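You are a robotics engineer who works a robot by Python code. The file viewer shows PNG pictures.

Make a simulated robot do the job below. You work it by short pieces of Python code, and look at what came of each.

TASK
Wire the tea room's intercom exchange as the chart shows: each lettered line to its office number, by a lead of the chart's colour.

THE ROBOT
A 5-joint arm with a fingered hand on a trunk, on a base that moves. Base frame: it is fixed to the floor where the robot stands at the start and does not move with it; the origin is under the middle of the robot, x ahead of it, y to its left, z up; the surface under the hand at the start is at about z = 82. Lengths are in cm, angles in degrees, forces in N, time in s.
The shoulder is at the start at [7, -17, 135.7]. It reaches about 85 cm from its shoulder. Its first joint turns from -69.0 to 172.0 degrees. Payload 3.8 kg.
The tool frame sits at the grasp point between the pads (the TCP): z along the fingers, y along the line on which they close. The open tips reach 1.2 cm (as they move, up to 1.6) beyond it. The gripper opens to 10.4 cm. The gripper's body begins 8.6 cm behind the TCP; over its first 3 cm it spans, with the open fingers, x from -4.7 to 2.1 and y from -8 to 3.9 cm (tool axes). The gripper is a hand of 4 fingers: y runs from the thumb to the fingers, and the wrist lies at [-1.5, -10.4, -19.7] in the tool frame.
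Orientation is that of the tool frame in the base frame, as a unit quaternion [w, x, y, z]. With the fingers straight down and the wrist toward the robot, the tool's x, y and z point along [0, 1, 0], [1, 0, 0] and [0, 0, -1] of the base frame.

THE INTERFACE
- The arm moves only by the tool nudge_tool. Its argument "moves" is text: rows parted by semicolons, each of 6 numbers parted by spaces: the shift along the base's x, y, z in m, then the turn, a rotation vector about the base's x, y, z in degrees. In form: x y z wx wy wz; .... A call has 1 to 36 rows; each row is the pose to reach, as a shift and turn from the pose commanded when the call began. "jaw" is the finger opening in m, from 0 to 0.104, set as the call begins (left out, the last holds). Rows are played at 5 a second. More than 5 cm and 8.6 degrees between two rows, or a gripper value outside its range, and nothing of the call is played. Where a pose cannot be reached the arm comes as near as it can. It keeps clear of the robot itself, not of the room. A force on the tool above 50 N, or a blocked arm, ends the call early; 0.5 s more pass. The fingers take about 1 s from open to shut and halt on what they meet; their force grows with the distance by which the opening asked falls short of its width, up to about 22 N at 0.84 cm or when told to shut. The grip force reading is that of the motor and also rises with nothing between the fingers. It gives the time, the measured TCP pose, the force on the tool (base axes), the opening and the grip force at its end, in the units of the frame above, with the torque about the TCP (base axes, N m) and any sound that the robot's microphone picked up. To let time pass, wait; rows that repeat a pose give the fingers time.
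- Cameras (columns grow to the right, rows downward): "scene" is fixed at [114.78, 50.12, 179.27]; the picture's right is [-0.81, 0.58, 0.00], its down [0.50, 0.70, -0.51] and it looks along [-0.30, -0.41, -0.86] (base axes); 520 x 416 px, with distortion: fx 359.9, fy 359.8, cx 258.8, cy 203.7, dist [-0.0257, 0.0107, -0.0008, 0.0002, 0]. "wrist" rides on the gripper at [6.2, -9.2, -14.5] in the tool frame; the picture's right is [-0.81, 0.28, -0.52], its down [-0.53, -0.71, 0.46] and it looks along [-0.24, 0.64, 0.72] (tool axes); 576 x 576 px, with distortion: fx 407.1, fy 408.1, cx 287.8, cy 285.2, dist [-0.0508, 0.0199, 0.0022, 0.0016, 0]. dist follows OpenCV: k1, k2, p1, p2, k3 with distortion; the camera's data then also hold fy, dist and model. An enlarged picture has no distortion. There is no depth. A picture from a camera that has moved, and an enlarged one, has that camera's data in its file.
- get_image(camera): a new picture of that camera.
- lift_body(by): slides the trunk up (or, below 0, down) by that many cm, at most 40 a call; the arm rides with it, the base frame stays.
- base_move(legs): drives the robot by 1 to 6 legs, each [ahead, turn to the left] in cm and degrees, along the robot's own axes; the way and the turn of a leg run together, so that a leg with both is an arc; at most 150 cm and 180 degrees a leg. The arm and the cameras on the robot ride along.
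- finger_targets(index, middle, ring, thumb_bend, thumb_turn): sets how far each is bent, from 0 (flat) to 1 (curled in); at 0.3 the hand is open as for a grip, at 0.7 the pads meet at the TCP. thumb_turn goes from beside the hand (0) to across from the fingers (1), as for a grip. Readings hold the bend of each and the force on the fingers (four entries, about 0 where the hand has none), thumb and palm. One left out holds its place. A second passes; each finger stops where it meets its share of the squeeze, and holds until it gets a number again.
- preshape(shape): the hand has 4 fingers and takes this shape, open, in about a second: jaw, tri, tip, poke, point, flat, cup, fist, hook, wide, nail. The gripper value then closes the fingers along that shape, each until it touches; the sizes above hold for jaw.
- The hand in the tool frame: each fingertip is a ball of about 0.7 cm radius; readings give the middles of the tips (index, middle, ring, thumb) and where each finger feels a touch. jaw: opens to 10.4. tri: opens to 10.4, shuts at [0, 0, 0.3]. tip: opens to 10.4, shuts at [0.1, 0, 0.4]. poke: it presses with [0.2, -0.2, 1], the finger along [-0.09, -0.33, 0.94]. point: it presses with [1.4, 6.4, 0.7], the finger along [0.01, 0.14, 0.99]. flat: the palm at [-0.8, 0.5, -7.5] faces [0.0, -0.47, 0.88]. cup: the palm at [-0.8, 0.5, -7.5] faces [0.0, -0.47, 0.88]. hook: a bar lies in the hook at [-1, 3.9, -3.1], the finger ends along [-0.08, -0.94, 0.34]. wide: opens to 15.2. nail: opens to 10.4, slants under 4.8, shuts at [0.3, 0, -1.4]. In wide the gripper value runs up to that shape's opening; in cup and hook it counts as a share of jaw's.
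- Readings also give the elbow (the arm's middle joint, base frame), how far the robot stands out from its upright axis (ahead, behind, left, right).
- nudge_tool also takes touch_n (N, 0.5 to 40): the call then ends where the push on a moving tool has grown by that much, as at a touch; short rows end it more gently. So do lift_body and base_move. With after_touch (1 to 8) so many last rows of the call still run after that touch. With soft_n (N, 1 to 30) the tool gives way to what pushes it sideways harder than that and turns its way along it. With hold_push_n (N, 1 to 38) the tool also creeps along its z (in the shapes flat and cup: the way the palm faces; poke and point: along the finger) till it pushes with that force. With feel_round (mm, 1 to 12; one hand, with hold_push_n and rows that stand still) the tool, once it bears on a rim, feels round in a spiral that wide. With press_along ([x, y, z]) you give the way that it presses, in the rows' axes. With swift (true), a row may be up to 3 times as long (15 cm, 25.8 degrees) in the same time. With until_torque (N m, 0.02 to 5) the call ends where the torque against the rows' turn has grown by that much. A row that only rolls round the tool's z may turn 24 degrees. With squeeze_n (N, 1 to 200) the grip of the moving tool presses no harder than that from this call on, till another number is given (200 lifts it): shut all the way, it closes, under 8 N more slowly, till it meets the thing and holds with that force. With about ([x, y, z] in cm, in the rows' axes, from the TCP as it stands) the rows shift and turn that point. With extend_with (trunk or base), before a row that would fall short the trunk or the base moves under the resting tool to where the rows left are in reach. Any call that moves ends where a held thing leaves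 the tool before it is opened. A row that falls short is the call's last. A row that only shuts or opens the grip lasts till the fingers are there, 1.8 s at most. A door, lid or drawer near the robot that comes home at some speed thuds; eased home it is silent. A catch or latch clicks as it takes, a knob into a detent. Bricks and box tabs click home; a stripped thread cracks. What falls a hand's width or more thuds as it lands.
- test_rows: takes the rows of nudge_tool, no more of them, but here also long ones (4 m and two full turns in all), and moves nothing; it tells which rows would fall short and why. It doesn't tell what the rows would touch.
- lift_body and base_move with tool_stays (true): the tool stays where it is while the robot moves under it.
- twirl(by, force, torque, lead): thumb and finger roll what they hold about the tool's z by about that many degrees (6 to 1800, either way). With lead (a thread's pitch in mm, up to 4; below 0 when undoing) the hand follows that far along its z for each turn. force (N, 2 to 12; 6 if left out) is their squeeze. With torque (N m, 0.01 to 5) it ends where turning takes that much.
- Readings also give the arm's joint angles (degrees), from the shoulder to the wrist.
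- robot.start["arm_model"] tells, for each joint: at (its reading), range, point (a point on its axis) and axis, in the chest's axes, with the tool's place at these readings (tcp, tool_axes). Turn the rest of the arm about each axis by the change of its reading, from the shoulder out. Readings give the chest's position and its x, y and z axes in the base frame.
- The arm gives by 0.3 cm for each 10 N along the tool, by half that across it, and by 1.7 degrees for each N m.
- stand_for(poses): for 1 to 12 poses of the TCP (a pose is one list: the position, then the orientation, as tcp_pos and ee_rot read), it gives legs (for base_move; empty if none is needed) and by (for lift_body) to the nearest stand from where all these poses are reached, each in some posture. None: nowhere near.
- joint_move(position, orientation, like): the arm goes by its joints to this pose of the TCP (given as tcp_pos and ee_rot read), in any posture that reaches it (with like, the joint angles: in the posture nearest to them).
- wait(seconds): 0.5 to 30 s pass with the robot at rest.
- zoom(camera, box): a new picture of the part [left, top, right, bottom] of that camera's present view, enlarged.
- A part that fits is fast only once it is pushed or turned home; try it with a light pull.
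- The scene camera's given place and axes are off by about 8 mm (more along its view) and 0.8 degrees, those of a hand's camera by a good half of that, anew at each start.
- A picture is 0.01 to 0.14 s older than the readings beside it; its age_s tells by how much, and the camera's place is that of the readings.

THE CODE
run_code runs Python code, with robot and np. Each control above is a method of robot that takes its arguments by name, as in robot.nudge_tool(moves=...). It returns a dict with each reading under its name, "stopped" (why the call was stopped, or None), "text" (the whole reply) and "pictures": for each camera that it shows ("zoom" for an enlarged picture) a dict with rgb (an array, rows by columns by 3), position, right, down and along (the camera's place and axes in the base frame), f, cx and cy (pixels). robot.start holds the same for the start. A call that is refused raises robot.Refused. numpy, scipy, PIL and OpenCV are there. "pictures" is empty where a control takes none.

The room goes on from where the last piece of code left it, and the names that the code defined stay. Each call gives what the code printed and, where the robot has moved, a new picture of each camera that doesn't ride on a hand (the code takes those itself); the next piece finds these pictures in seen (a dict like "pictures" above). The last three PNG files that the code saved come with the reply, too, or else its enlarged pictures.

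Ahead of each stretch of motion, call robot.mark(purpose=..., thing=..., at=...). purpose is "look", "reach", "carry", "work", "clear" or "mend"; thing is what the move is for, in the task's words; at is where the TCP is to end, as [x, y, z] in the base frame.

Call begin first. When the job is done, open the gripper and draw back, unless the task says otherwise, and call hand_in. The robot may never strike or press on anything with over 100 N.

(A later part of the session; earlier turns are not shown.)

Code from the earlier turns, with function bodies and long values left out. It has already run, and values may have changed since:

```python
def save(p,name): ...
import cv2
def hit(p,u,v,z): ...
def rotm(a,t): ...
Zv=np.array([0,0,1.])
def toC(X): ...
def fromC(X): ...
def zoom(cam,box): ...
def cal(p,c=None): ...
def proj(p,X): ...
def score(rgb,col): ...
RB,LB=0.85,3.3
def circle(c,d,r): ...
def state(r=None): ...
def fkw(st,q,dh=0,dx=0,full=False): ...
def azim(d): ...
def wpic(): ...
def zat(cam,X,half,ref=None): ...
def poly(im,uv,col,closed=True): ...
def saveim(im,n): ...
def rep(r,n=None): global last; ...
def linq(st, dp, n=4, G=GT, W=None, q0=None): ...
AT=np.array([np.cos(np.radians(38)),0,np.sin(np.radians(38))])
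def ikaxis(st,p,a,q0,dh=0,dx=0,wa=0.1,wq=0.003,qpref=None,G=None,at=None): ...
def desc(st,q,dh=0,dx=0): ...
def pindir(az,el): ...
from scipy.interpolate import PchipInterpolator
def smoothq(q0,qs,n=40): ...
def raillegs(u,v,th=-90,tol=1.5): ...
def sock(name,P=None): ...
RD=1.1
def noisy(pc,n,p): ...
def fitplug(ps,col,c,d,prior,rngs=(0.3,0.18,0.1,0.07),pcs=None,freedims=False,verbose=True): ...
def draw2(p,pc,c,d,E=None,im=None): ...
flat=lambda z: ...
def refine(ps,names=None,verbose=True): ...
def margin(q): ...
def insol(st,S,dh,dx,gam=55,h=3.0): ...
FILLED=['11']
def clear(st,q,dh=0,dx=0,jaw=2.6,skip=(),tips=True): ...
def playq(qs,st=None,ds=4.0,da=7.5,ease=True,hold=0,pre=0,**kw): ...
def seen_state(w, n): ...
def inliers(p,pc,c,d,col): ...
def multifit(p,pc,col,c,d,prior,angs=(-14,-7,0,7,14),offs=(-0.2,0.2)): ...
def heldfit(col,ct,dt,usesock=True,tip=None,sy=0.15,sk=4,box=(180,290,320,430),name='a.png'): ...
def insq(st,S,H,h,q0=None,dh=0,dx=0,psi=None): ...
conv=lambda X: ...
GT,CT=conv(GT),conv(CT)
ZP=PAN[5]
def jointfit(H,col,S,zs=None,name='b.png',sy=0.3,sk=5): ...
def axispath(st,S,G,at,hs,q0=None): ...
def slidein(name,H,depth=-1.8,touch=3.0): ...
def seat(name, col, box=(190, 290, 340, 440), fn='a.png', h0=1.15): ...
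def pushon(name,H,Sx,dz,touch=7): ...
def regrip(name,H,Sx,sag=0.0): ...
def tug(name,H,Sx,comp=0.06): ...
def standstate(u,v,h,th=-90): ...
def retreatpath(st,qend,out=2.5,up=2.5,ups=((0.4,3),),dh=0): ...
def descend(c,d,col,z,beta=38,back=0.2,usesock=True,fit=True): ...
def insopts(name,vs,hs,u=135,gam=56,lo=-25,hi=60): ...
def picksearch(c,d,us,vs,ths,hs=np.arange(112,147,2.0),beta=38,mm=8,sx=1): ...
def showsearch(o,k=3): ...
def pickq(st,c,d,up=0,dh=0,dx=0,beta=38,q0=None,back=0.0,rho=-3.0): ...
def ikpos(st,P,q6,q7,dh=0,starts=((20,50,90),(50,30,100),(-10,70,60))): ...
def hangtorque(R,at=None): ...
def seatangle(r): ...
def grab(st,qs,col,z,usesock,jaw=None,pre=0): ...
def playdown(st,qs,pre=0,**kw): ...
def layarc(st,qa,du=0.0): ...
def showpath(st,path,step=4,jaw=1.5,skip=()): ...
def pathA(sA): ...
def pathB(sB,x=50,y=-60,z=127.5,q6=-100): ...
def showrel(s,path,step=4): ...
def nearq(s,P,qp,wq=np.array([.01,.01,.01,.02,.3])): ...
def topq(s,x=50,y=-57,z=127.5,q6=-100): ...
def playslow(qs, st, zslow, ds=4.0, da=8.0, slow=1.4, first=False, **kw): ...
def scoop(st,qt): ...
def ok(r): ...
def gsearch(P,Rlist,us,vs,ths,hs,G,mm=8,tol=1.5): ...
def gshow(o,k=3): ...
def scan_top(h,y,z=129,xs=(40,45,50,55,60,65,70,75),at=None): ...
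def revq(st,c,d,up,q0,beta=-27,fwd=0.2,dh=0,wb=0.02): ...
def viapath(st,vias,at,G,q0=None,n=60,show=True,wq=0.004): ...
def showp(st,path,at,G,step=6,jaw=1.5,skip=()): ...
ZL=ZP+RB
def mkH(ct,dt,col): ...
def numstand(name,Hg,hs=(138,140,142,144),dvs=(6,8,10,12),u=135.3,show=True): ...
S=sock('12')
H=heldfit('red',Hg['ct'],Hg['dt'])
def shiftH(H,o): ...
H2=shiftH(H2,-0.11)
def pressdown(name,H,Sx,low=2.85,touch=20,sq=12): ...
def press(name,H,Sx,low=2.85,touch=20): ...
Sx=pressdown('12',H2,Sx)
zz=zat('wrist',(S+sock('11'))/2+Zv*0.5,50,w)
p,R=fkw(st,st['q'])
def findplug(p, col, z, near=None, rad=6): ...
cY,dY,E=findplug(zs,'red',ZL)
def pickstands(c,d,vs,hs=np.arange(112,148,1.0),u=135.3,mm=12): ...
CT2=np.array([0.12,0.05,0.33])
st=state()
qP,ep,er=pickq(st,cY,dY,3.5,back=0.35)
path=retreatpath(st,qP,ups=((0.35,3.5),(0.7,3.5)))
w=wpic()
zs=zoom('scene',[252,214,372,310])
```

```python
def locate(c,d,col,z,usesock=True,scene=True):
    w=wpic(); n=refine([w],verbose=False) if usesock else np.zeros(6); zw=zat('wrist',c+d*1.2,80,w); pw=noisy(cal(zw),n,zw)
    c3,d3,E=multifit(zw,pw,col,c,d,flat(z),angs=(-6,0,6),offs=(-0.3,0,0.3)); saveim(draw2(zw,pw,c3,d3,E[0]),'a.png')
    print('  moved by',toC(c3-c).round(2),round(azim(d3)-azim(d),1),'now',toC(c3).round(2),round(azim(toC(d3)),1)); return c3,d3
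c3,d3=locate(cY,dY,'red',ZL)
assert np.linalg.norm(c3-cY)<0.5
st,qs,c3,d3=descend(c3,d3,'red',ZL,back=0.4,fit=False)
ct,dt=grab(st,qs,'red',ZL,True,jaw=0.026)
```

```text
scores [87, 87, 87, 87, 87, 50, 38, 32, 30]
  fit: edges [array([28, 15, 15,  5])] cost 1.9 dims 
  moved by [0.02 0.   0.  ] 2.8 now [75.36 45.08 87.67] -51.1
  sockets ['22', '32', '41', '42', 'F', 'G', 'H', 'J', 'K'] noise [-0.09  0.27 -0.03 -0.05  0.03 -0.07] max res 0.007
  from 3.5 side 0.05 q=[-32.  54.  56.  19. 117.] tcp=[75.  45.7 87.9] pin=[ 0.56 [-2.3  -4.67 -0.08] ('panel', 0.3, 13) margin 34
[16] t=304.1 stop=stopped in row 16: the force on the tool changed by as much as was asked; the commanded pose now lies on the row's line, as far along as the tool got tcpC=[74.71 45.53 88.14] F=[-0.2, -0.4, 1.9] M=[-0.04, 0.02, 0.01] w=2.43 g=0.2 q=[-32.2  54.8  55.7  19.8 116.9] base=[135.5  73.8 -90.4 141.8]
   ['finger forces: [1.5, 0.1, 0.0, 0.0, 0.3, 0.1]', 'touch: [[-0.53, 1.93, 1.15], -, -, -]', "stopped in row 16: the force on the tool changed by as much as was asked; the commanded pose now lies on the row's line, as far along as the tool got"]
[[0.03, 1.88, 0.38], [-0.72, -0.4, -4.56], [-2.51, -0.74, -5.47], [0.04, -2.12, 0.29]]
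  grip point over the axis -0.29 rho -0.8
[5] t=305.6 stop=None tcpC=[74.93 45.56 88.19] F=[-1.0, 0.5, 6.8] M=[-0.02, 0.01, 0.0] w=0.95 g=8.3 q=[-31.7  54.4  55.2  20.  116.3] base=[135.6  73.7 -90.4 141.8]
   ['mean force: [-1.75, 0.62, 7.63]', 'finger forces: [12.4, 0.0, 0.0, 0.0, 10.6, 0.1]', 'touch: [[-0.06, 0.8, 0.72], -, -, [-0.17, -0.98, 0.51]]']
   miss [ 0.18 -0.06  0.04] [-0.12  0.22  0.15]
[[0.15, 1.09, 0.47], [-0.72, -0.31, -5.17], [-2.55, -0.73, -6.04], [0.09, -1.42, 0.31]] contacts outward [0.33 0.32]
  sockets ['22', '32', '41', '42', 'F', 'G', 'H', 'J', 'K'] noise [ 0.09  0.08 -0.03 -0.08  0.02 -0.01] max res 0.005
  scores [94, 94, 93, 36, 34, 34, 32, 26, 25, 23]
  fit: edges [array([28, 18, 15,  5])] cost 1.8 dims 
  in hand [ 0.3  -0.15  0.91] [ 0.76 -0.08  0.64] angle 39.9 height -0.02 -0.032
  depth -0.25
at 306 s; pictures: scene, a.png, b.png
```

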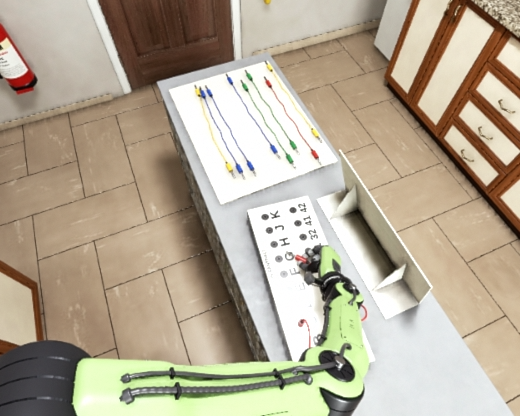

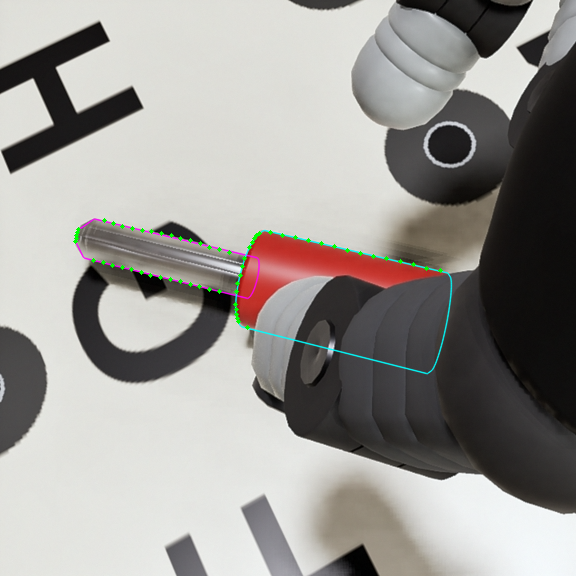

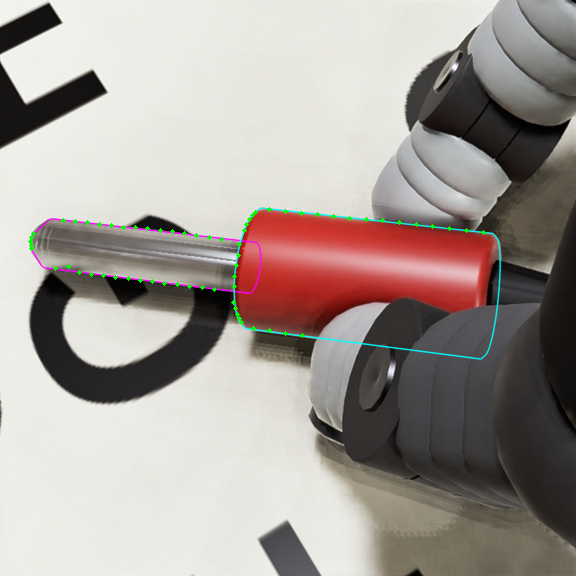

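```python
def letstand(name,Hg,hs=(136,139,142,145),dvs=(46,50,54,58),u=135.3,show=True,lo=85,hi=140):
    S=sock(name); sv=toC(S)[1]; gam=90-np.degrees(np.arctan2(Hg['dt'][2],Hg['dt'][0])); out=[]
    for h in hs:
        for dv in dvs:
            s=standstate(u,sv+dv,h); o=[x for x in insol(s,S,0,0,gam,4.4) if lo<=x[0]<=hi]
            if not o: continue
            qq=[insq(s,S,Hg,hh,psi=o[0][0]) for hh in (2.2,-1.8)]
            m=min(margin(x[0]) for x in qq); cl=clear(s,qq[1][0],jaw=1.5,skip=(name,),tips=False)
            out.append((h,float(round(sv+dv,1)),float(o[0][0]),round(m),float(round(max(x[2] for x in qq),1)),cl,qq[1][0].round()))
    if show:
        for x in out: print('  ',x)
    return out
Hg=mkH(ct,dt,'red'); o=letstand('D',Hg)
```

```text
(136, 101.8, 114.0, 40, 0.0, ('C', 0.3, 8), array([-19.,  51.,  88., -13.,  -4.]))
   (136, 105.8, 108.0, 51, 0.0, ('C', 0.4, 7), array([ -7.,  43.,  85., -24., -10.]))
   (136, 109.8, 104.0, 58, 0.0, ('C', 0.5, 7), array([  2.,  37.,  78., -27., -17.]))
   (136, 113.8, 104.0, 56, 0.0, ('C', 0.5, 7), array([ 12.,  33.,  69., -27., -23.]))
   (139, 101.8, 114.0, 45, 0.0, ('C', 0.4, 8), array([-16.,  45.,  83., -11.,  -9.]))
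   (139, 105.8, 110.0, 57, 0.0, ('C', 0.4, 7), array([ -6.,  39.,  78., -18., -14.]))
   (139, 109.8, 106.0, 58, 0.0, ('C', 0.5, 7), array([  4.,  35.,  71., -20., -20.]))
   (139, 113.8, 106.0, 54, 0.0, ('C', 0.5, 7), array([ 13.,  31.,  62., -20., -25.]))
   (142, 101.8, 116.0, 49, 0.0, ('C', 0.4, 8), array([-12.,  41.,  76.,  -7., -14.]))
   (142, 105.8, 110.0, 59, 0.0, ('C', 0.4, 7), array([ -3.,  36.,  71., -12., -18.]))
   (142, 109.8, 108.0, 55, 0.0, ('C', 0.5, 7), array([  6.,  32.,  63., -14., -23.]))
   (142, 113.8, 108.0, 51, 0.0, ('C', 0.5, 7), array([ 16.,  29.,  53., -12., -28.]))
   (145, 101.8, 116.0, 53, 0.0, ('C', 0.4, 8), array([ -9.,  37.,  68.,  -3., -18.]))
   (145, 105.8, 112.0, 56, 0.0, ('C', 0.4, 7), array([ -0.,  33.,  62.,  -6., -22.]))
   (145, 109.8, 110.0, 52, 0.0, ('C', 0.5, 7), array([  9.,  30.,  54.,  -7., -26.]))
   (145, 113.8, 108.0, 39, 0.0, ('C', 0.5, 7), array([ 20.,  27.,  41.,  -4., -31.]))
at 306 s; pictures: none, as the robot has not moved
```

```python
S=sock('D'); st=state(); sT=standstate(135.3,108,141.8); qa,ep,ea=insq(sT,S,Hg,2.2,psi=109)
p,R=fkw(st,st['q']); u0,v0,z0=toC(p+R@GT); q0=st['q']
p1=smoothq(q0,[linq(st,[0,0,2.0],1)[0],nearq(st,[u0+1,v0-2.5,96],q0+(qa-q0)*0.15),nearq(st,[79,36,104],q0+(qa-q0)*0.45)]); showp(st,p1,Hg['dt'],GT,8)
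sT['q']=p1[-1]; q1=p1[-1]
p2=smoothq(q1,[nearq(sT,[81,61,103],q1+(qa-q1)*0.5),insq(sT,S,Hg,6.0,q0=qa)[0],qa]); showp(sT,p2,Hg['dt'],GT,5)
robot.mark(purpose='carry',thing='red lead, plug for line D',at=list(np.round(S+Zv*7,1)))
r=playq(p1,st,squeeze_n=20); ok(r)
r=robot.base_move(legs=raillegs(135.3,108)); rep(r); ok(r)
st=state(); q1=st['q']; qa,ep,ea=insq(st,S,Hg,2.2,psi=109)
p2=smoothq(q1,[nearq(st,[81,61,103],q1+(qa-q1)*0.5),insq(st,S,Hg,6.0,q0=qa)[0],qa])
r=playq(p2,st); ok(r); print(r['fingertips'])
H=heldfit('red',Hg['ct'],Hg['dt']); H['col']='red'; print('tip - socket',toC(H['tip']-S),toC(H['d']))
save(wpic(),'b.png')
```

```text
[-40.  64.  62.  21. 119.] [74.9 45.  91.5] az-41 el-7 T8.9 ('panel', 3.8, 0) m 26
    [-47.  75.  67.  25. 104.] [75.8 43.7 94.8] az-18 el-20 T9.4 ('panel', 7.0, 6) m 19
    [-48.  82.  68.  30.  89.] [76.1 41.2 97.5] az1 el-30 T9.7 ('panel', 9.6, 6) m 18
    [-48.  86.  67.  38.  73.] [ 77.3  38.5 100.5] az18 el-38 T9.7 ('panel', 12.5, 6) m 18
    [-44.  88.  66.  49.  57.] [ 79.  36. 104.] az31 el-47 T9.5 ('chart', 15.1, 19) m 22
    [-40.  84.  73.  39.  45.] [ 80.7  66.9 103.1] az29 el-58 T9.0 ('11', 11.5, 6) m 26
    [-35.  79.  79.  29.  33.] [ 81.9  64.  103. ] az20 el-68 T8.2 ('C', 11.5, 6) m 31
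    [-30.  73.  82.  19.  23.] [ 81.5  61.5 103. ] az2 el-77 T6.5 ('C', 11.1, 6) m 36
    [-24.  67.  84.   6.  14.] [ 79.3  59.7 102.7] az-34 el-83 T2.3 ('C', 11.1, 6) m 42
    [-16.  59.  85.  -9.   5.] [ 77.6  58.4 101.6] az-83 el-85 T-3.6 ('C', 10.7, 6) m 50
    [ -9.  50.  85. -23.  -3.] [78.3 57.4 99.9] az-110 el-87 T-6.0 ('C', 8.9, 6) m 57
    [ -3.  43.  86. -30. -10.] [81.2 56.  98.2] az-136 el-90 T-8.1 ('C', 6.7, 6) m 58
    [ -1.  38.  78. -22. -16.] [82.2 55.6 94.1] az84 el-90 T0.0 ('C', 3.1, 6) m 61
[16] t=309.3 stop=None tcpC=[ 79.06  36.58 104.34] F=[0.9, 2.7, -1.7] M=[-0.05, -0.03, -0.09] w=0.71 g=15.9 q=[-44.3  87.6  66.3  48.5  56.4] base=[135.3  73.8 -90.4 141.7]
   ['finger forces: [10.7, 0.0, 0.0, 0.0, 13.8, 0.1]', 'touch: [[0.16, 0.48, 0.45], -, -, [0.15, -1.03, 0.35]]']
   miss [-0.01  0.17 -0.37] [-0.25 -0.17 -0.18]
[None] t=311.2 stop=stopped in leg 1: the held thing left the tool; the commanded pose is now the measured one tcpC=[ 79.08  36.53 104.38] F=[0.3, 0.1, 0.3] M=[-0.02, 0.02, 0.01] w=0.02 g=20.2 q=[-44.3  87.6  66.3  48.5  56.5] base=[135.5  73.8 -90.4 141.8]
   ['finger forces: [0.0, 0.1, 0.1, 0.0, 0.0, 0.1]', 'heard: thud', 'stopped in leg 1: the held thing left the tool; the commanded pose is now the measured one']
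Traceback (most recent call last):
  File "code153", line 8, in <module>
    r=robot.base_move(legs=raillegs(135.3,108)); rep(r); ok(r)
                                                         ~~^^^
  File "code118", line 2, in ok
    assert holding(r), 'grip lost or stopped'
           ~~~~~~~^^^
AssertionError: grip lost or stopped
at 311 s; pictures: scene
```

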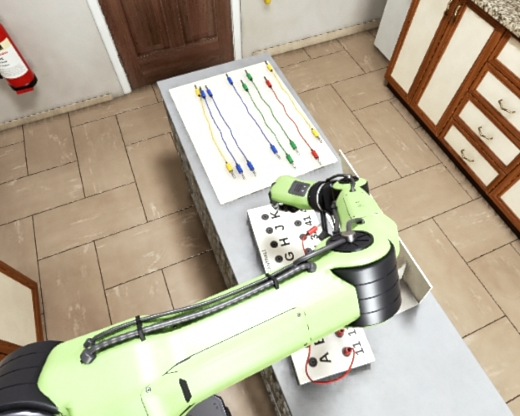

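```python
zs=zoom('scene',[270,195,360,267]); save(zs,'a.png')
z2=zoom('scene',[290,310,380,390]); save(z2,'b.png')
w=wpic(); save(w,'c.png'); st=state(); print(desc(st,st['q']))
```

```text
q=[-44.  88.  66.  48.  56.] tcp=[ 79.1  36.6 104.4] pin=[ 0.65  0.31 -0.69] y=[ 0.62 -0.75  0.24] wrist=[ 70.  49. 121.] elbow=[ 85.  66. 139.] cam=[ 77.  51. 115.]
at 312 s; pictures: a.png, b.png, c.png
```

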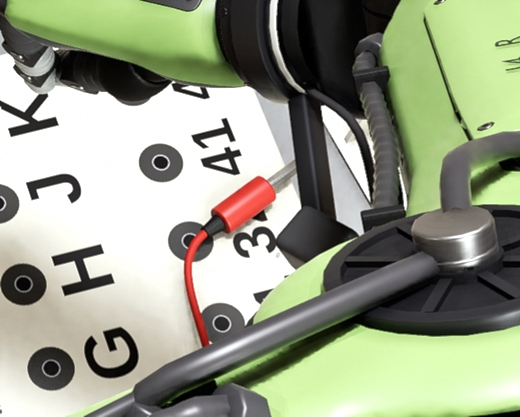

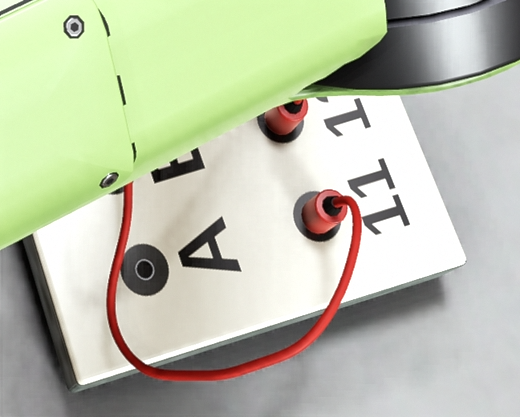

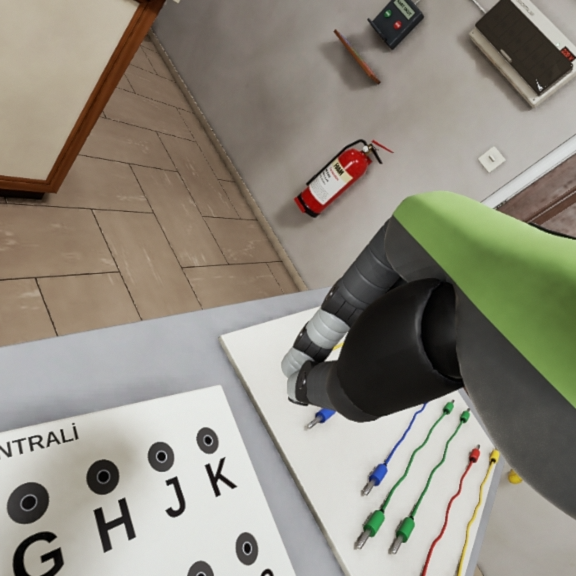

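```python
cY,dY,E=findplug(zs,'red',ZL,near=hit(cal(zs),245,203,ZL),rad=2.5); saveim(draw2(zs,cal(zs),cY,dY,E[0]),'a.png')
az0=azim(toC(dY))
for az in (az0,az0+10,az0+20):
    print(round(az)); pickstands(cY,pindir(az,0),np.arange(20,112,4.0),mm=6)
```

```text
found [68.69 38.66 87.66] az -164.6 [91, 83, 66, 49, 42, 35]
-165
   v20 h145 (145-147) m7 q[ -59.   42.   59.  -39. -153.]
   v24 h147 (146-147) m13 q[ -53.   41.   58.  -43. -157.]
   v72 h131 (131-132) m10 q[   7.   47.   71. -101.  162.]
-155
   v32 h144 (144-144) m7 q[ -59.   48.   74.  -51. -157.]
   v36 h145 (144-146) m11 q[ -53.   48.   74.  -54. -161.]
   v68 h138 (138-139) m7 q[ -6.  46.  71. -85. 165.]
   v72 h134 (133-134) m12 q[  1.  47.  72. -91. 160.]
   v76 h127 (127-128) m15 q[   8.   50.   77. -100.  154.]
-145
   v44 h142 (141-142) m8 q[ -55.   55.   83.  -58. -164.]
   v68 h139 (138-139) m10 q[-12.  47.  74. -77. 162.]
   v72 h136 (135-136) m15 q[ -5.  47.  74. -82. 157.]
   v76 h131 (131-132) m20 q[  2.  49.  77. -89. 152.]
   v80 h124 (123-125) m18 q[ 11.  51.  79. -97. 145.]
at 312 s; pictures: a.png
```

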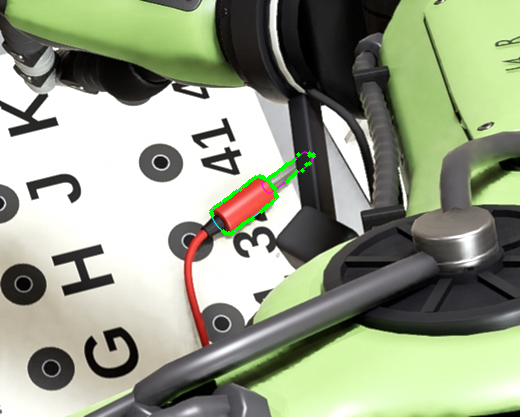

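```python
st=state(); dP=pindir(-160,0)
for h in (129,130,131,132,133):
    s=dict(st); s['c']=st['c']+Zv*(h-141.8); q,ep,er=pickq(s,cY,dP,0,q0=np.array([5,48,73,-98,160.]),back=0.4); print(h,q.round(),er.round(1),round(margin(q)),clear(s,q,tips=False))
s=dict(st); s['c']=st['c']+Zv*(131-141.8); qP,ep,er=pickq(s,cY,dP,3.5,q0=np.array([5,48,73,-98,160.]),back=0.4); print(qP.round(),er.round(1))
line=lambda a,b,n=40:[a+(b-a)*x for x in np.linspace(0,1,n+1)[1:]]
showp(st,line(st['q'],qP),AT,GT,4,jaw=2.6)
```

```text
129 [   8.   48.   74. -102.  159.] [-0.7 -0.6  0.2] 13 ('panel', 0.8, 13)
130 [   7.   47.   73. -100.  159.] [-0.2 -0.1  0. ] 13 ('panel', 0.8, 13)
131 [  7.  47.  72. -98. 159.] [ 0.4  0.3 -0.1] 13 ('panel', 0.8, 13)
132 [  7.  46.  71. -96. 160.] [ 1.1  0.8 -0.3] 12 ('panel', 0.8, 13)
133 [  7.  46.  70. -94. 160.] [ 1.7  1.2 -0.5] 12 ('panel', 0.8, 13)
[   8.   49.   76. -104.  158.] [-1.5 -1.4  0.4]
    [-39.  84.  67.  33.  67.] [ 75.1  33.7 103.2] az5 el-43 T9.2 ('chart', 13.6, 19) m 27
    [-34.  80.  68.  18.  77.] [ 71.3  31.9 103.1] az-17 el-40 T9.0 ('chart', 9.7, 13) m 32
    [-29.  76.  69.   3.  87.] [ 67.9  31.  103.1] az-37 el-34 T8.7 ('chart', 5.9, 13) m 37
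    [-23.  72.  70. -13.  97.] [ 65.   30.9 103.2] az-57 el-27 T8.6 ('chart', 3.1, 13) m 43
    [-18.  68.  71. -28. 107.] [ 62.9  31.4 103.1] az-75 el-19 T8.6 ('chart', 1.3, 13) m 48
    [-13.  64.  72. -43. 117.] [ 61.8  32.5 102.8] az-92 el-11 T8.6 ('chart', 0.7, 1) m 53
    [ -8.  60.  73. -58. 128.] [ 61.8  34.  102.4] az-109 el-5 T8.6 ('chart', 0.8, 2) m 44
    [ -2.  57.  74. -74. 138.] [ 63.   35.7 102. ] az-127 el-1 T8.6 ('chart', 2.4, 3) m 34
    [  3.  53.  75. -89. 148.] [ 65.4  37.3 101.7] az-144 el0 T8.5 ('chart', 5.7, 3) m 24
    [   8.   49.   76. -104.  158.] [ 69.1  38.8 102. ] az-161 el0 T8.5 ('chart', 10.0, 0) m 11
at 312 s; pictures: none, as the robot has not moved
```

```python
def cartpath(st,q0,q1,vias=(),n=40,G=None,wq=np.array([.02,.03,.02,.01,.3])):
    # the grip point follows a smooth curve through vias (fraction, point); the joints stay as near their straight line as they can
    G=GT if G is None else G; P=lambda q:(lambda p,R:toC(p+R@G))(*fkw(st,q))
    A_=[0]+[a for a,_ in vias]+[1]; X=[P(q0)]+[np.array(x,float) for _,x in vias]+[P(q1)]
    f=PchipInterpolator(A_,np.array(X)) if len(A_)>2 else (lambda a:X[0]+(X[1]-X[0])*a); out=[]; q=q0
    for a in np.linspace(0,1,n+1)[1:]:
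        qp=q0+(q1-q0)*a; q,ep,ea=ikaxis(st,fromC(f(a)),-Zv,q,wa=0,wq=wq,qpref=qp,G=G); out.append(q)
    out[-1]=q1; return out
def vet(st,path,Hg=None,anchor=None,jaw=1.5,skip=(),step=5,minclear=1.5,show=True,maxcord=30.5,dh=0,dx=0,G=None):
    G=GT if G is None else G; at=AT if Hg is None else Hg['dt']; good=True; prev=st['q']; worst=dict(cl=99,cord=0,tip=99,dq=0,m=99)
    for i,q in enumerate(path):
        p,R=fkw(st,q,dh,dx); a=toC(R@at); cl=clear(st,q,dh,dx,jaw=jaw,skip=skip); s=''
        worst['cl']=min(worst['cl'],cl[1]); worst['dq']=max(worst['dq'],np.abs(q-prev).max()); prev=q; worst['m']=min(worst['m'],margin(q))
        if Hg is not None:
            tip=p+R@Hg['Gt']; worst['tip']=min(worst['tip'],tip[2]-ZP); s+=f' tip{tip[2]-ZP:.1f}'
            if anchor is not None:
                rear=p+R@(Hg['ct']-at*4.5); L=np.linalg.norm(rear-(sock(anchor)+Zv*6))+4; worst['cord']=max(worst['cord'],L); s+=f' cord{L:.0f}'
        if show and (i%step==step-1): print('   ',q.round(),toC(p+R@G).round(1),f'az{azim(a):.0f} el{np.degrees(np.arcsin(np.clip(a[2],-1,1))):.0f}',cl,'m',round(margin(q)),s)
    good=worst['cl']>=minclear and worst['cord']<=maxcord and worst['dq']<12 and max(q[1] for q in path)<max(84,st['q'][1]+1)
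    print('  vet',{k:round(float(v),1) for k,v in worst.items()},'OK' if good else 'BAD'); return good
path=cartpath(st,st['q'],qP,[(0.5,[71,34,104])]); vet(st,path,jaw=2.6)
```

```text
[-40.  84.  64.  43.  69.] [ 76.3  35.  103.9] az8 el-37 ('chart', 13.3, 19) m 26 
    [-36.  80.  62.  38.  82.] [ 74.   34.4 104. ] az-7 el-29 ('chart', 11.7, 13) m 30 
    [-33.  78.  59.  35.  95.] [ 72.2  34.1 104. ] az-19 el-20 ('chart', 9.1, 13) m 33 
    [-30.  75.  57.  33. 107.] [ 71.  34. 104.] az-30 el-10 ('chart', 6.9, 16) m 36 
    [-29.  73.  54.  33. 120.] [ 70.3  34.4 103.8] az-39 el1 ('chart', 4.9, 16) m 37 
    [-28.  71.  51.  34. 133.] [ 69.6  35.4 103.4] az-48 el11 ('chart', 3.1, 16) m 38 
    [-28.  69.  48.  37. 145.] [ 69.2  36.9 102.7] az-59 el19 ('chart', 2.4, 16) m 27 
    [   8.   49.   76. -104.  158.] [ 69.1  38.8 102. ] az-161 el0 ('chart', 10.0, 0) m 11 
  vet {'cl': 2.4, 'cord': 0.0, 'tip': 99.0, 'dq': 144.0, 'm': 10.7} BAD
at 312 s; pictures: none, as the robot has not moved
```

```python
WQ=np.array([.003,.003,.003,.3,.3])
for via in ([72,30,104],[72,25,103],[70,26,102]):
    path=cartpath(st,st['q'],qP,[(0.5,via)],wq=WQ); vet(st,path,jaw=2.6,step=5)
```

```text
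[-48.  96.  71.  31.  70.] [ 76.8  33.2 103.8] az23 el-46 ('panel', 15.8, 6) m 18 
    [-47.  95.  76.  13.  82.] [ 74.8  31.1 103.7] az3 el-47 ('chart', 13.8, 13) m 19 
    [-46.  95.  83.  -9.  95.] [ 73.2  30.2 103.8] az-20 el-48 ('chart', 11.9, 13) m 20 
    [-34.  81.  88. -28. 107.] [ 72.  30. 104.] az-54 el-31 ('chart', 10.0, 13) m 32 
    [-25.  71.  91. -47. 120.] [ 71.   30.6 103.8] az-78 el-16 ('chart', 9.3, 13) m 41 
    [-17.  63.  92. -66. 133.] [ 70.1  32.4 103.4] az-102 el-5 ('chart', 8.8, 3) m 39 
    [ -7.  55.  89. -85. 145.] [ 69.5  35.1 102.7] az-129 el1 ('chart', 8.9, 3) m 27 
    [   8.   49.   76. -104.  158.] [ 69.1  38.8 102. ] az-161 el0 ('chart', 10.0, 0) m 11 
  vet {'cl': 8.6, 'cord': 0.0, 'tip': 99.0, 'dq': 4.6, 'm': 10.7} BAD
    [-32.  78.  70.  29.  69.] [ 76.8  31.1 103.6] az-6 el-38 ('chart', 14.3, 19) m 34 
    [-24.  71.  73.  10.  82.] [ 74.9  27.6 103.4] az-29 el-27 ('chart', 12.4, 13) m 42 
    [-18.  66.  76.  -9.  95.] [ 73.3  25.6 103.2] az-49 el-16 ('chart', 10.4, 13) m 48 
    [-12.  61.  79. -28. 107.] [ 72.  25. 103.] az-68 el-7 ('chart', 9.5, 13) m 54 
    [ -8.  58.  82. -47. 120.] [ 71.   25.9 102.8] az-88 el-1 ('chart', 8.8, 3) m 52 
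    [ -4.  55.  84. -66. 133.] [ 70.1  28.6 102.5] az-109 el1 ('chart', 8.3, 3) m 39 
    [  0.  52.  83. -85. 145.] [ 69.5  32.9 102.3] az-133 el2 ('chart', 8.8, 3) m 27 
    [   8.   49.   76. -104.  158.] [ 69.1  38.8 102. ] az-161 el0 ('chart', 10.0, 0) m 11 
  vet {'cl': 8.3, 'cord': 0.0, 'tip': 99.0, 'dq': 3.8, 'm': 10.7} OK
    [-32.  77.  68.  29.  69.] [ 75.8  31.5 103.1] az-8 el-37 ('chart', 13.5, 19) m 34 
    [-23.  70.  70.  10.  82.] [ 73.1  28.4 102.5] az-32 el-27 ('chart', 10.5, 13) m 43 
    [-16.  64.  72.  -9.  95.] [ 71.   26.6 102.2] az-52 el-16 ('chart', 8.2, 13) m 50 
    [-11.  61.  76. -28. 107.] [ 70.  26. 102.] az-71 el-8 ('chart', 7.8, 15) m 55 
    [ -7.  57.  80. -47. 120.] [ 69.6  26.9 102. ] az-90 el-2 ('chart', 7.4, 3) m 52 
    [ -4.  55.  82. -66. 133.] [ 69.3  29.4 102. ] az-111 el1 ('chart', 7.5, 3) m 39 
    [  0.  52.  83. -85. 145.] [ 69.1  33.4 102. ] az-134 el1 ('chart', 8.5, 3) m 27 
    [   8.   49.   76. -104.  158.] [ 69.1  38.8 102. ] az-161 el0 ('chart', 10.0, 0) m 11 
  vet {'cl': 7.3, 'cord': 0.0, 'tip': 99.0, 'dq': 3.8, 'm': 10.7} OK
at 312 s; pictures: none, as the robot has not moved
```

```python
path=cartpath(st,st['q'],qP,[(0.5,[72,25,103])],wq=WQ); assert vet(st,path,jaw=2.6,show=False)
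robot.mark(purpose='mend',thing='red lead, plug for line D',at=list(np.round(cY+Zv*0.7,1)))
r=playq(path,st,jaw=0.026)
r=robot.lift_body(by=-10.8); rep(r)
c3,d3=locate(cY,dY,'red',ZL); save(wpic(),'b.png')
```

```text
vet {'cl': 8.3, 'cord': 0.0, 'tip': 99.0, 'dq': 3.8, 'm': 10.7} OK
[28] t=318.4 stop=None tcpC=[ 69.43  38.75 102.75] F=[0.1, -1.1, -0.6] M=[-0.02, 0.0, -0.01] w=2.64 g=0.0 q=[   8.1   48.8   76.  -104.6  158.2] base=[135.5  73.8 -90.4 141.8]
   ['finger forces: [0.0, 0.0, 0.0, 0.1, 0.1, 0.0]']
   miss [ 0.04 -0.08  0.02] [ 0.12 -0.1  -0.05]
[None] t=320.2 stop=None tcpC=[69.45 38.82 92.  ] F=[-0.1, 0.1, 0.5] M=[0.04, -0.01, 0.0] w=2.64 g=0.1 q=[   8.2   48.8   76.  -104.7  158.1] base=[135.5  73.6 -90.4 131. ]
   ['finger forces: [0.1, 0.0, 0.1, 0.0, 0.0, 0.0]']
  scores [79, 79, 79, 79, 78, 36, 32, 27, 22]
  fit: edges [array([28, 11, 15,  5])] cost 1.8 dims 
  moved by [-0.01 -0.15  0.  ] -0.3 now [68.68 38.52 87.67] -165.0
at 320 s; pictures: scene, a.png, b.png
```

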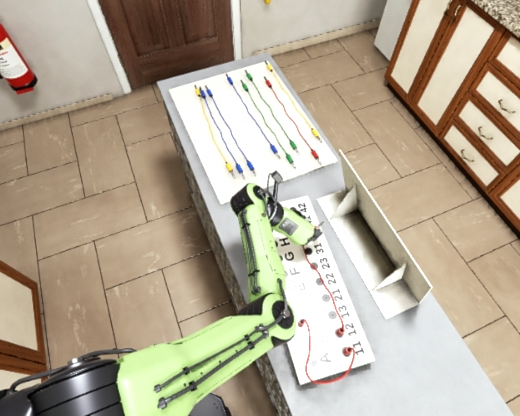

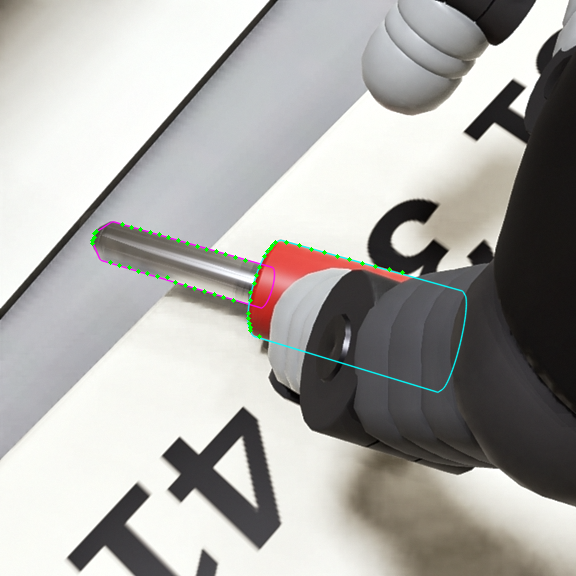

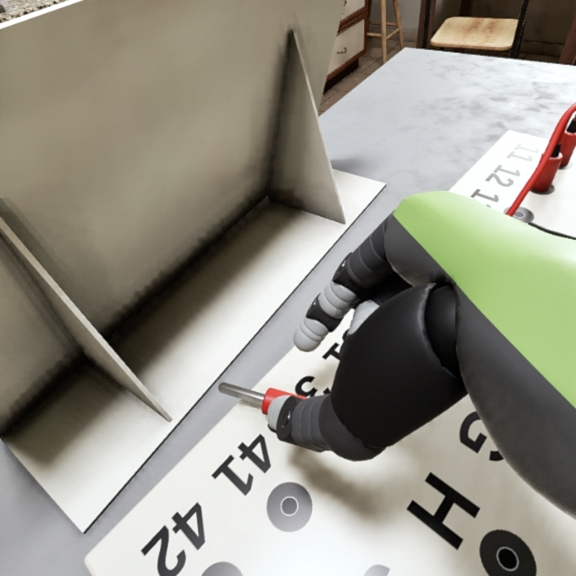

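```python
st,qs,c3,d3=descend(c3,pindir(-163,0),'red',ZL,back=0.4,fit=False)
ct,dt=grab(st,qs,'red',ZL,True,jaw=0.026)
```

```text
sockets [] noise [0. 0. 0. 0. 0. 0.] max res None
  from 3.6 side 0.14 q=[  9.  46.  69. -97. 160.] tcp=[69.4 38.7 87.9] pin=[-0.95 [ 1.52  1.14 -0.45] ('panel', 0.2, 13) margin 12
[16] t=323.7 stop=stopped in row 15: the force on the tool changed by as much as was asked; the commanded pose now lies on the row's line, as far along as the tool got tcpC=[69.2  38.78 88.46] F=[0.0, -0.4, 2.0] M=[0.03, 0.02, -0.02] w=2.53 g=0.2 q=[  8.7  46.4  70.1 -98.  160.3] base=[135.6  73.6 -90.4 131. ]
   ['finger forces: [2.3, 0.0, 0.1, 0.1, 0.0, 0.1]', 'touch: [[-0.41, 2.04, 1.14], -, -, -]', "stopped in row 15: the force on the tool changed by as much as was asked; the commanded pose now lies on the row's line, as far along as the tool got"]
[[0.05, 1.91, 0.39], [-0.92, -0.42, -4.7], [-2.51, -0.68, -5.39], [0.07, -2.1, 0.3]]
  grip point over the axis 0.03 rho -4.2
[5] t=325.4 stop=None tcpC=[69.17 38.77 88.28] F=[-0.1, 4.3, 5.1] M=[0.11, 0.04, 0.02] w=1.08 g=4.8 q=[  8.8  46.4  69.9 -98.  160.3] base=[135.6  73.9 -90.4 131. ]
   ['mean force: [0.12, 2.88, 4.97]', 'finger forces: [9.8, 0.1, 0.1, 0.1, 3.3, 0.1]', 'touch: [[-0.27, 1.24, 1.02], -, -, [-0.16, -0.69, 0.28]]']
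   miss [-0.05  0.18  0.09] [ 0.04  0.14 -0.33]
[[0.06, 1.16, 0.54], [-0.93, -0.37, -5.16], [-2.48, -0.72, -6.0], [0.02, -1.27, 0.14]] contacts outward [0.58 0.22]
  sockets [] noise [0. 0. 0. 0. 0. 0.] max res None
  scores [95, 95, 95, 94, 42, 38, 37, 36, 28, 24]
  fit: edges [array([28, 19, 15,  5])] cost 1.9 dims 
  in hand [0.13 0.05 1.11] [ 0.79 -0.01  0.61] angle 37.4 height -0.03 0.009
  depth 0.04
at 325 s; pictures: scene, b.png
```

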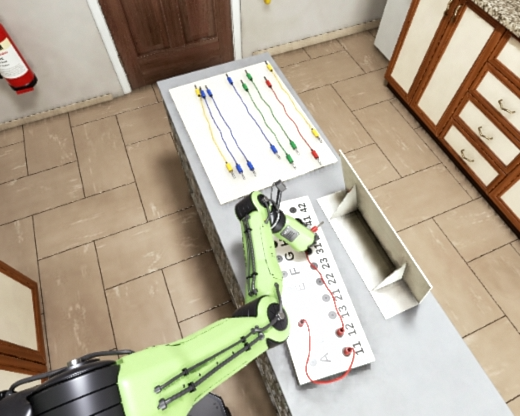

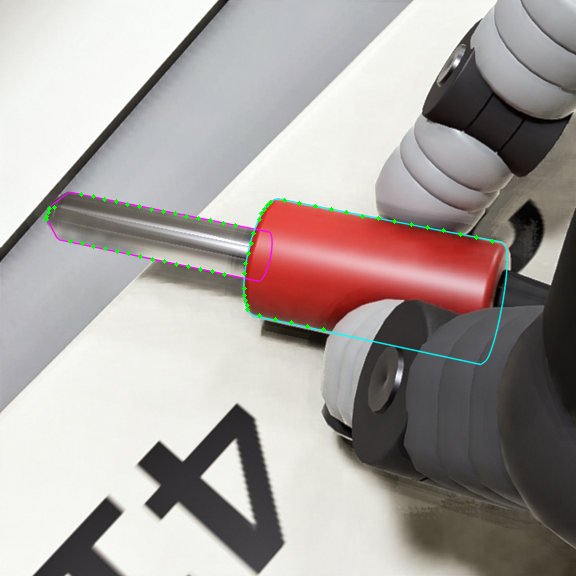

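```python
Hg=mkH(ct,dt,'red'); S=sock('D'); st=state()
sT=standstate(135.3,108,141.8); sT['q']=st['q']; qa,ep,ea=insq(sT,S,Hg,2.2,psi=109); qh=insq(sT,S,Hg,5.5,q0=qa)[0]
def toletter(sT,vias):
    return smoothq(sT['q'],cartpath(sT,sT['q'],qh,vias,n=8,wq=WQ)+[qa])
sL=dict(st); sL['c']=st['c']+Zv*10.8; vet(sL,[st['q']],Hg,'12',maxcord=33.5,step=1)
p2=toletter(sT,[(0.5,[76,60,101])]); vet(sT,p2,Hg,'12',maxcord=33.5,step=4)
```

```text
[  9.  46.  70. -98. 160.] [68.9 38.8 98.4] az-161 el0 ('panel', 10.7, 0) m 12  tip11.5 cord30
  vet {'cl': 10.7, 'cord': 30.4, 'tip': 11.5, 'dq': 0.0, 'm': 11.7} OK
    [  3.  49.  79. -92. 144.] [70.2 69.5 99.3] az-139 el-4 ('12', 8.5, 6) m 23  tip12.0 cord13
    [  2.  50.  83. -85. 125.] [ 71.8  66.3 100.2] az-119 el-11 ('12', 8.4, 6) m 30  tip12.3 cord13
    [  2.  50.  85. -78. 106.] [ 73.3  63.6 100.6] az-101 el-18 ('12', 8.8, 6) m 37  tip12.1 cord13
    [  2.  50.  86. -70.  87.] [ 74.8  61.4 100.9] az-85 el-27 ('12', 9.5, 6) m 45  tip11.7 cord14
    [  2.  49.  87. -63.  68.] [ 76.3  59.7 101. ] az-70 el-37 ('C', 9.8, 6) m 52  tip11.1 cord15
    [  1.  48.  88. -56.  48.] [ 77.7  58.4 100.7] az-56 el-47 ('C', 9.1, 6) m 56  tip10.1 cord16
    [  1.  46.  88. -49.  29.] [ 79.1  57.3 100.1] az-44 el-59 ('C', 8.3, 6) m 56  tip8.9 cord17
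    [ -0.  44.  87. -42.  10.] [80.5 56.4 99.2] az-34 el-71 ('C', 7.4, 6) m 57  tip7.6 cord18
    [ -2.  42.  86. -35. -10.] [81.6 56.2 97.9] az-17 el-86 ('C', 6.3, 6) m 58  tip6.1 cord18
    [ -1.  37.  79. -24. -21.] [82.4 55.8 94. ] az73 el-90 ('C', 3.0, 6) m 60  tip2.2 cord17
  vet {'cl': 3.0, 'cord': 19.0, 'tip': 2.2, 'dq': 5.5, 'm': 15.7} OK
at 325 s; pictures: none, as the robot has not moved
```

```python
robot.mark(purpose='carry',thing='red lead, plug for line D',at=list(np.round(S+Zv*7,1)))
r=robot.lift_body(by=10.8); rep(r); ok(r)
r=robot.base_move(legs=raillegs(135.3,108)); rep(r); ok(r)
st=state(); qa,ep,ea=insq(st,S,Hg,2.2,psi=109); qh=insq(st,S,Hg,5.5,q0=qa)[0]
p2=toletter(st,[(0.5,[76,60,101])]); assert vet(st,p2,Hg,'12',maxcord=33.5,show=False)
r=playq(p2,st,squeeze_n=14); ok(r); print(r['fingertips'])
H=heldfit('red',Hg['ct'],Hg['dt']); H['col']='red'; print('tip - socket',toC(H['tip']-S),toC(H['d']))
save(wpic(),'b.png')
```

```text
[None] t=327.2 stop=None tcpC=[69.31 38.74 98.66] F=[0.2, 0.2, 0.6] M=[0.01, 0.01, 0.04] w=0.8 g=3.4 q=[  8.9  46.   69.4 -97.4 160.3] base=[135.5  73.6 -90.4 141.9]
   ['finger forces: [2.9, 0.1, 0.0, 0.1, 2.8, 0.0]', 'touch: [[0.1, 0.62, 0.58], -, -, [-0.1, -0.72, 0.46]]']
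[None] t=329.3 stop=None tcpC=[69.57 73.5  98.99] F=[-0.4, 0.3, -0.2] M=[-0.01, -0.01, 0.05] w=0.44 g=3.8 q=[  9.1  46.1  69.4 -97.4 160.2] base=[135.7 109.1 -90.1 142. ]
   ['finger forces: [4.1, 0.0, 0.1, 0.1, 4.0, 0.0]', 'touch: [[0.02, 0.55, 0.59], -, -, [-0.12, -0.9, 0.43]]']
  vet {'cl': 3.0, 'cord': 19.0, 'tip': 2.2, 'dq': 5.6, 'm': 16.0} OK
[28] t=335.8 stop=None tcpC=[83.22 55.83 94.05] F=[-0.7, -0.8, -0.7] M=[-0.06, 0.05, -0.02] w=0.62 g=5.9 q=[  1.3  35.9  75.4 -23.  -22.8] base=[135.6 108.6 -90.1 141.9]
   ['finger forces: [6.4, 0.0, 0.0, 0.0, 6.3, 0.0]', 'touch: [[0.12, 0.54, 0.49], -, -, [-0.11, -0.94, 0.46]]']
   miss [ 0.13 -0.35 -0.29] [-0.22 -0.07  0.44]
[[0.24, 0.93, 0.45], [-0.88, -0.13, -5.75], [-2.55, -0.45, -6.59], [0.11, -1.39, 0.36]]
  sockets ['21', '23', '41', 'E', 'F', 'G', 'H', 'J', 'K'] noise [-0.04  0.12 -0.04 -0.14  0.03  0.08] max res 0.009
  scores [92, 92, 92, 92, 45, 38, 27, 23, 21, 21]
  fit: edges [array([28, 19, 15,  5])] cost 2.2 dims 
  in hand [ 0.05 -0.07  1.52] [ 0.8  -0.03  0.6 ] angle 36.9
tip - socket [-0.13 -0.29  1.57] [ 0.01  0.01 -1.  ]
at 336 s; pictures: scene, a.png, b.png
```

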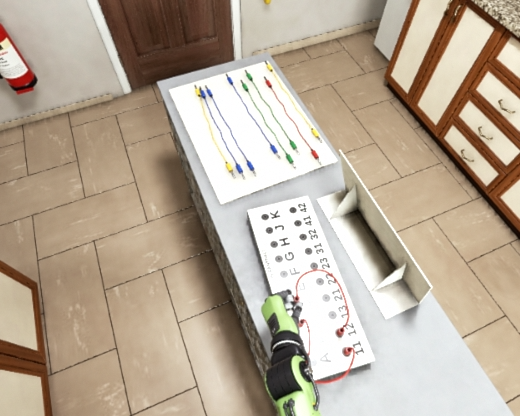

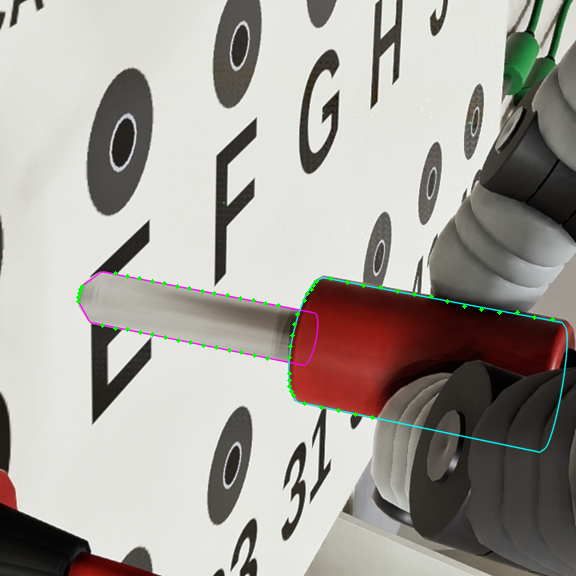

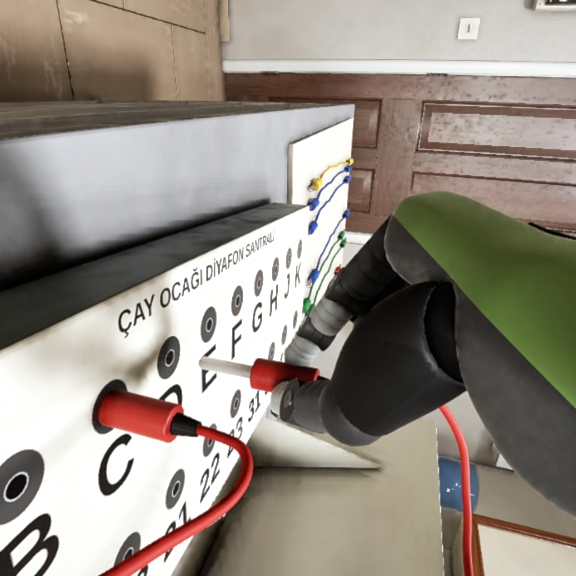

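```python
H2=jointfit(shiftH(H,-0.2),'red',S); H2['col']='red'; print('tip - socket',toC(H2['tip']-S),toC(H2['d']),H2['ct'],H2['dt'])
zs=zat('scene',S+Zv*3,22); im=draw2(zs,cal(zs),H2['c'],H2['d']); poly(im,proj(cal(zs),circle(S,Zv,RD)),(0,255,0)); saveim(im,'a.png')
```

```text
-0.35 90 49 [ 0.1  -0.01  1.74] [-0.02 -0.02 -1.  ] [ 0.19 -0.32  1.05]
    0 92 40 [-0.04 -0.19  1.63] [ 0. -0. -1.] [ 0.09 -0.17  1.36]
    0.35 89 35 [-0.21 -0.39  1.5 ] [ 0.02  0.02 -1.  ] [-0.02  0.02  1.72]
tip - socket [ 0.1  -0.01  1.74] [-0.02 -0.02 -1.  ] [ 0.19 -0.32  1.05] [ 0.78 -0.01  0.63]
at 336 s; pictures: b.png, a.png
```

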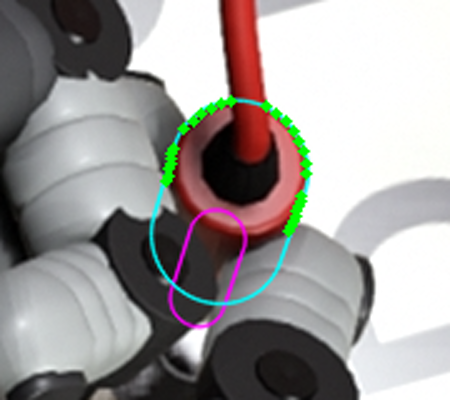

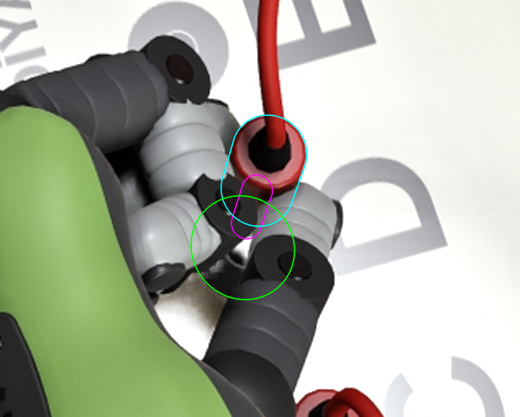

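```python
robot.mark(purpose='work',thing='red plug into line D',at=list(np.round(S+Zv*3.5,1)))
Sx=slidein('D',H2,depth=-1.6,touch=6.0)
```

```text
path [  3.  35.  73. -24. -23.] [  5.  33.  67. -19. -25.] err 0.0 margin 56
[12] t=338.8 stop=None tcpC=[83.01 55.78 90.98] F=[0.0, -0.5, 4.2] M=[0.02, -0.02, -0.06] w=0.52 g=13.1 q=[  4.4  33.1  67.7 -19.3 -25.4] base=[135.6 108.7 -90.1 141.9]
   ['finger forces: [9.7, 0.0, 0.0, 0.0, 9.7, 0.0]', 'touch: [[0.01, 0.57, 0.48], -, -, [-0.16, -0.9, 0.51]]']
[[0.14, 0.87, 0.37], [-0.88, -0.13, -5.75], [-2.55, -0.45, -6.59], [-0.14, -1.4, 0.33]]
  sockets ['21', 'B', 'E', 'F', 'G', 'H', 'J', 'K'] noise [ 0.01  0.2   0.01 -0.08 -0.    0.11] max res 0.009
  gap 1.86 pinch - socket [ 0.43 -0.24  3.7 ]
at 339 s; pictures: scene, a.png
```

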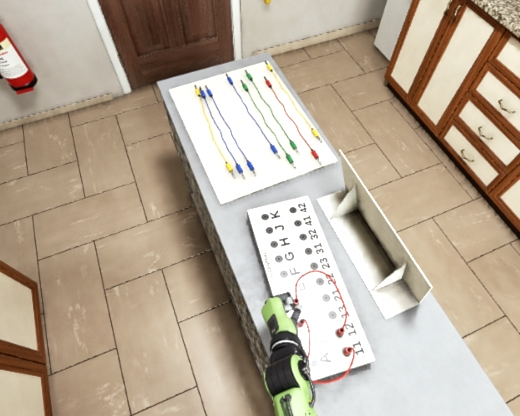

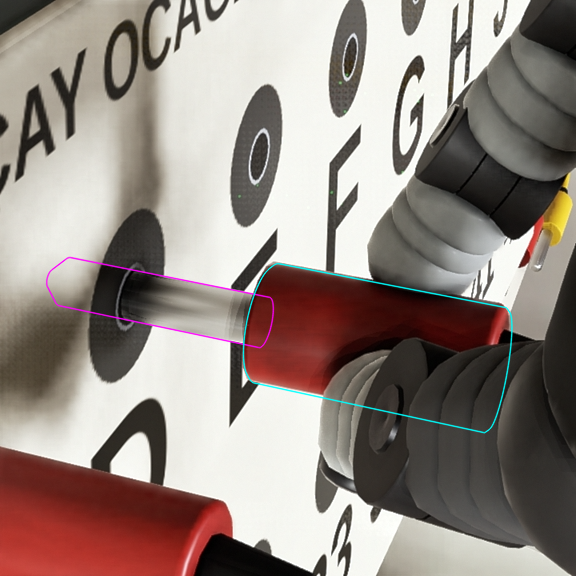

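```python
CT=CT2.copy()
Sx=pushon('D',H2,Sx,0.45,touch=5)
assert Sx['gap']<1.8
Sx=regrip('D',H2,Sx,sag=0.2)
```

```text
path [  5.  33.  67. -19. -25.] [  5.  33.  66. -18. -26.] err 0.0 margin 56
[3] t=339.6 stop=stopped in row 2: the force on the tool changed by as much as was asked; the commanded pose now lies on the row's line, as far along as the tool got tcpC=[83.46 55.94 90.78] F=[6.4, 1.4, -1.1] M=[0.01, -0.04, -0.02] w=0.37 g=5.2 q=[  4.1  33.   68.  -19.7 -25.2] base=[135.8 108.7 -90.1 141.9]
   ['finger forces: [4.7, 0.0, 0.1, 0.0, 5.6, 0.1]', 'touch: [[-0.14, 0.2, 0.69], -, -, [-0.13, -0.51, 0.6]]', "stopped in row 2: the force on the tool changed by as much as was asked; the commanded pose now lies on the row's line, as far along as the tool got"]
   miss [0.32 0.14 0.29] [ 0.48 -0.07 -0.12]
[[0.13, 0.32, 0.24], [-0.87, -0.33, -5.55], [-2.48, -0.46, -6.29], [0.09, -0.9, 0.15]]
  sockets ['21', 'B', 'E', 'F', 'G', 'H', 'J'] noise [-0.04  0.16 -0.06 -0.09  0.    0.04] max res 0.008
  gap 1.82 pinch - socket [0.99 0.03 3.5 ]
Traceback (most recent call last):
  File "code165", line 3, in <module>
    assert Sx['gap']<1.8
           ^^^^^^^^^^^^^
AssertionError
at 340 s; pictures: scene, a.png
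```

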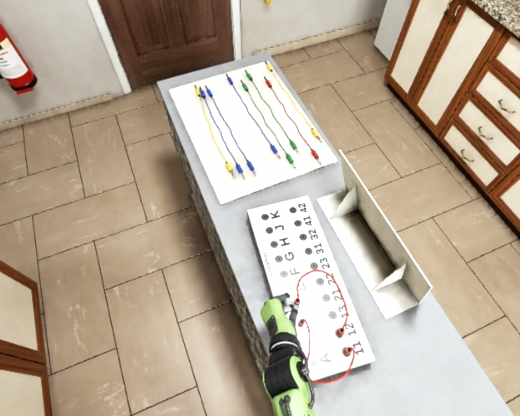

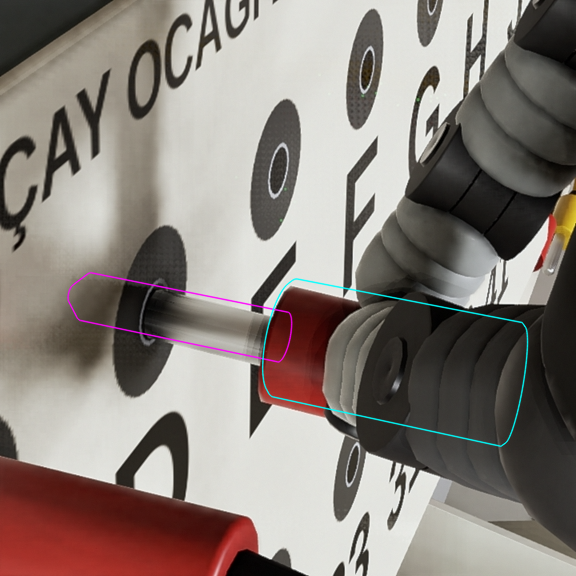

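```python
def regrip(name,H,Sx,sag=0.0):
    st=seen_state(Sx['w'],Sx['n']); S=sock(name); p,R=fkw(st,st['q']); at=R.T@(-Zv); h0=(p+R@CT-S)[2]; h1=Sx['gap']+LB+0.95+sag
    off=np.array(last['contact_force'])*0.05*[1,1,0.8]     # the arm springs back by this when the load goes
    qs=axispath(st,S+off,CT,at,[(h0+h1)/2,h1]); r=playq(qs,st,ds=0.9,da=4,ease=False,pre=2,jaw=0.019)
    S2=seat(name,H['col'],box=(150,270,350,470)); S2['at']=at; return S2
Sx=regrip('D',H2,Sx)
zs=zat('scene',S+Zv*3,22); im=draw2(zs,cal(zs),S+Zv*(LB/2+Sx['gap']),-Zv); saveim(im,'b.png')
```

```text
path [  4.  34.  70. -22. -24.] [  3.  35.  73. -24. -22.] err 0.0 margin 57
[5] t=342.9 stop=None tcpC=[82.32 55.87 92.89] F=[0.4, 0.2, 0.6] M=[-0.01, -0.02, -0.03] w=1.93 g=0.0 q=[  3.2  35.4  72.3 -23.9 -22.1] base=[135.8 108.6 -90.1 141.9]
   ['finger forces: [0.0, 0.0, 0.0, 0.1, 0.1, 0.0]']
   miss [-0.49 -0.22 -0.04] [-0.22  0.13 -0.27]
  sockets ['21', '32', 'E', 'F', 'G', 'H', 'J', 'K'] noise [-0.1   0.14 -0.05 -0.23  0.01  0.08] max res 0.007
  gap 1.82 pinch - socket [-0.11  0.01  5.75]
at 343 s; pictures: scene, a.png, b.png
```

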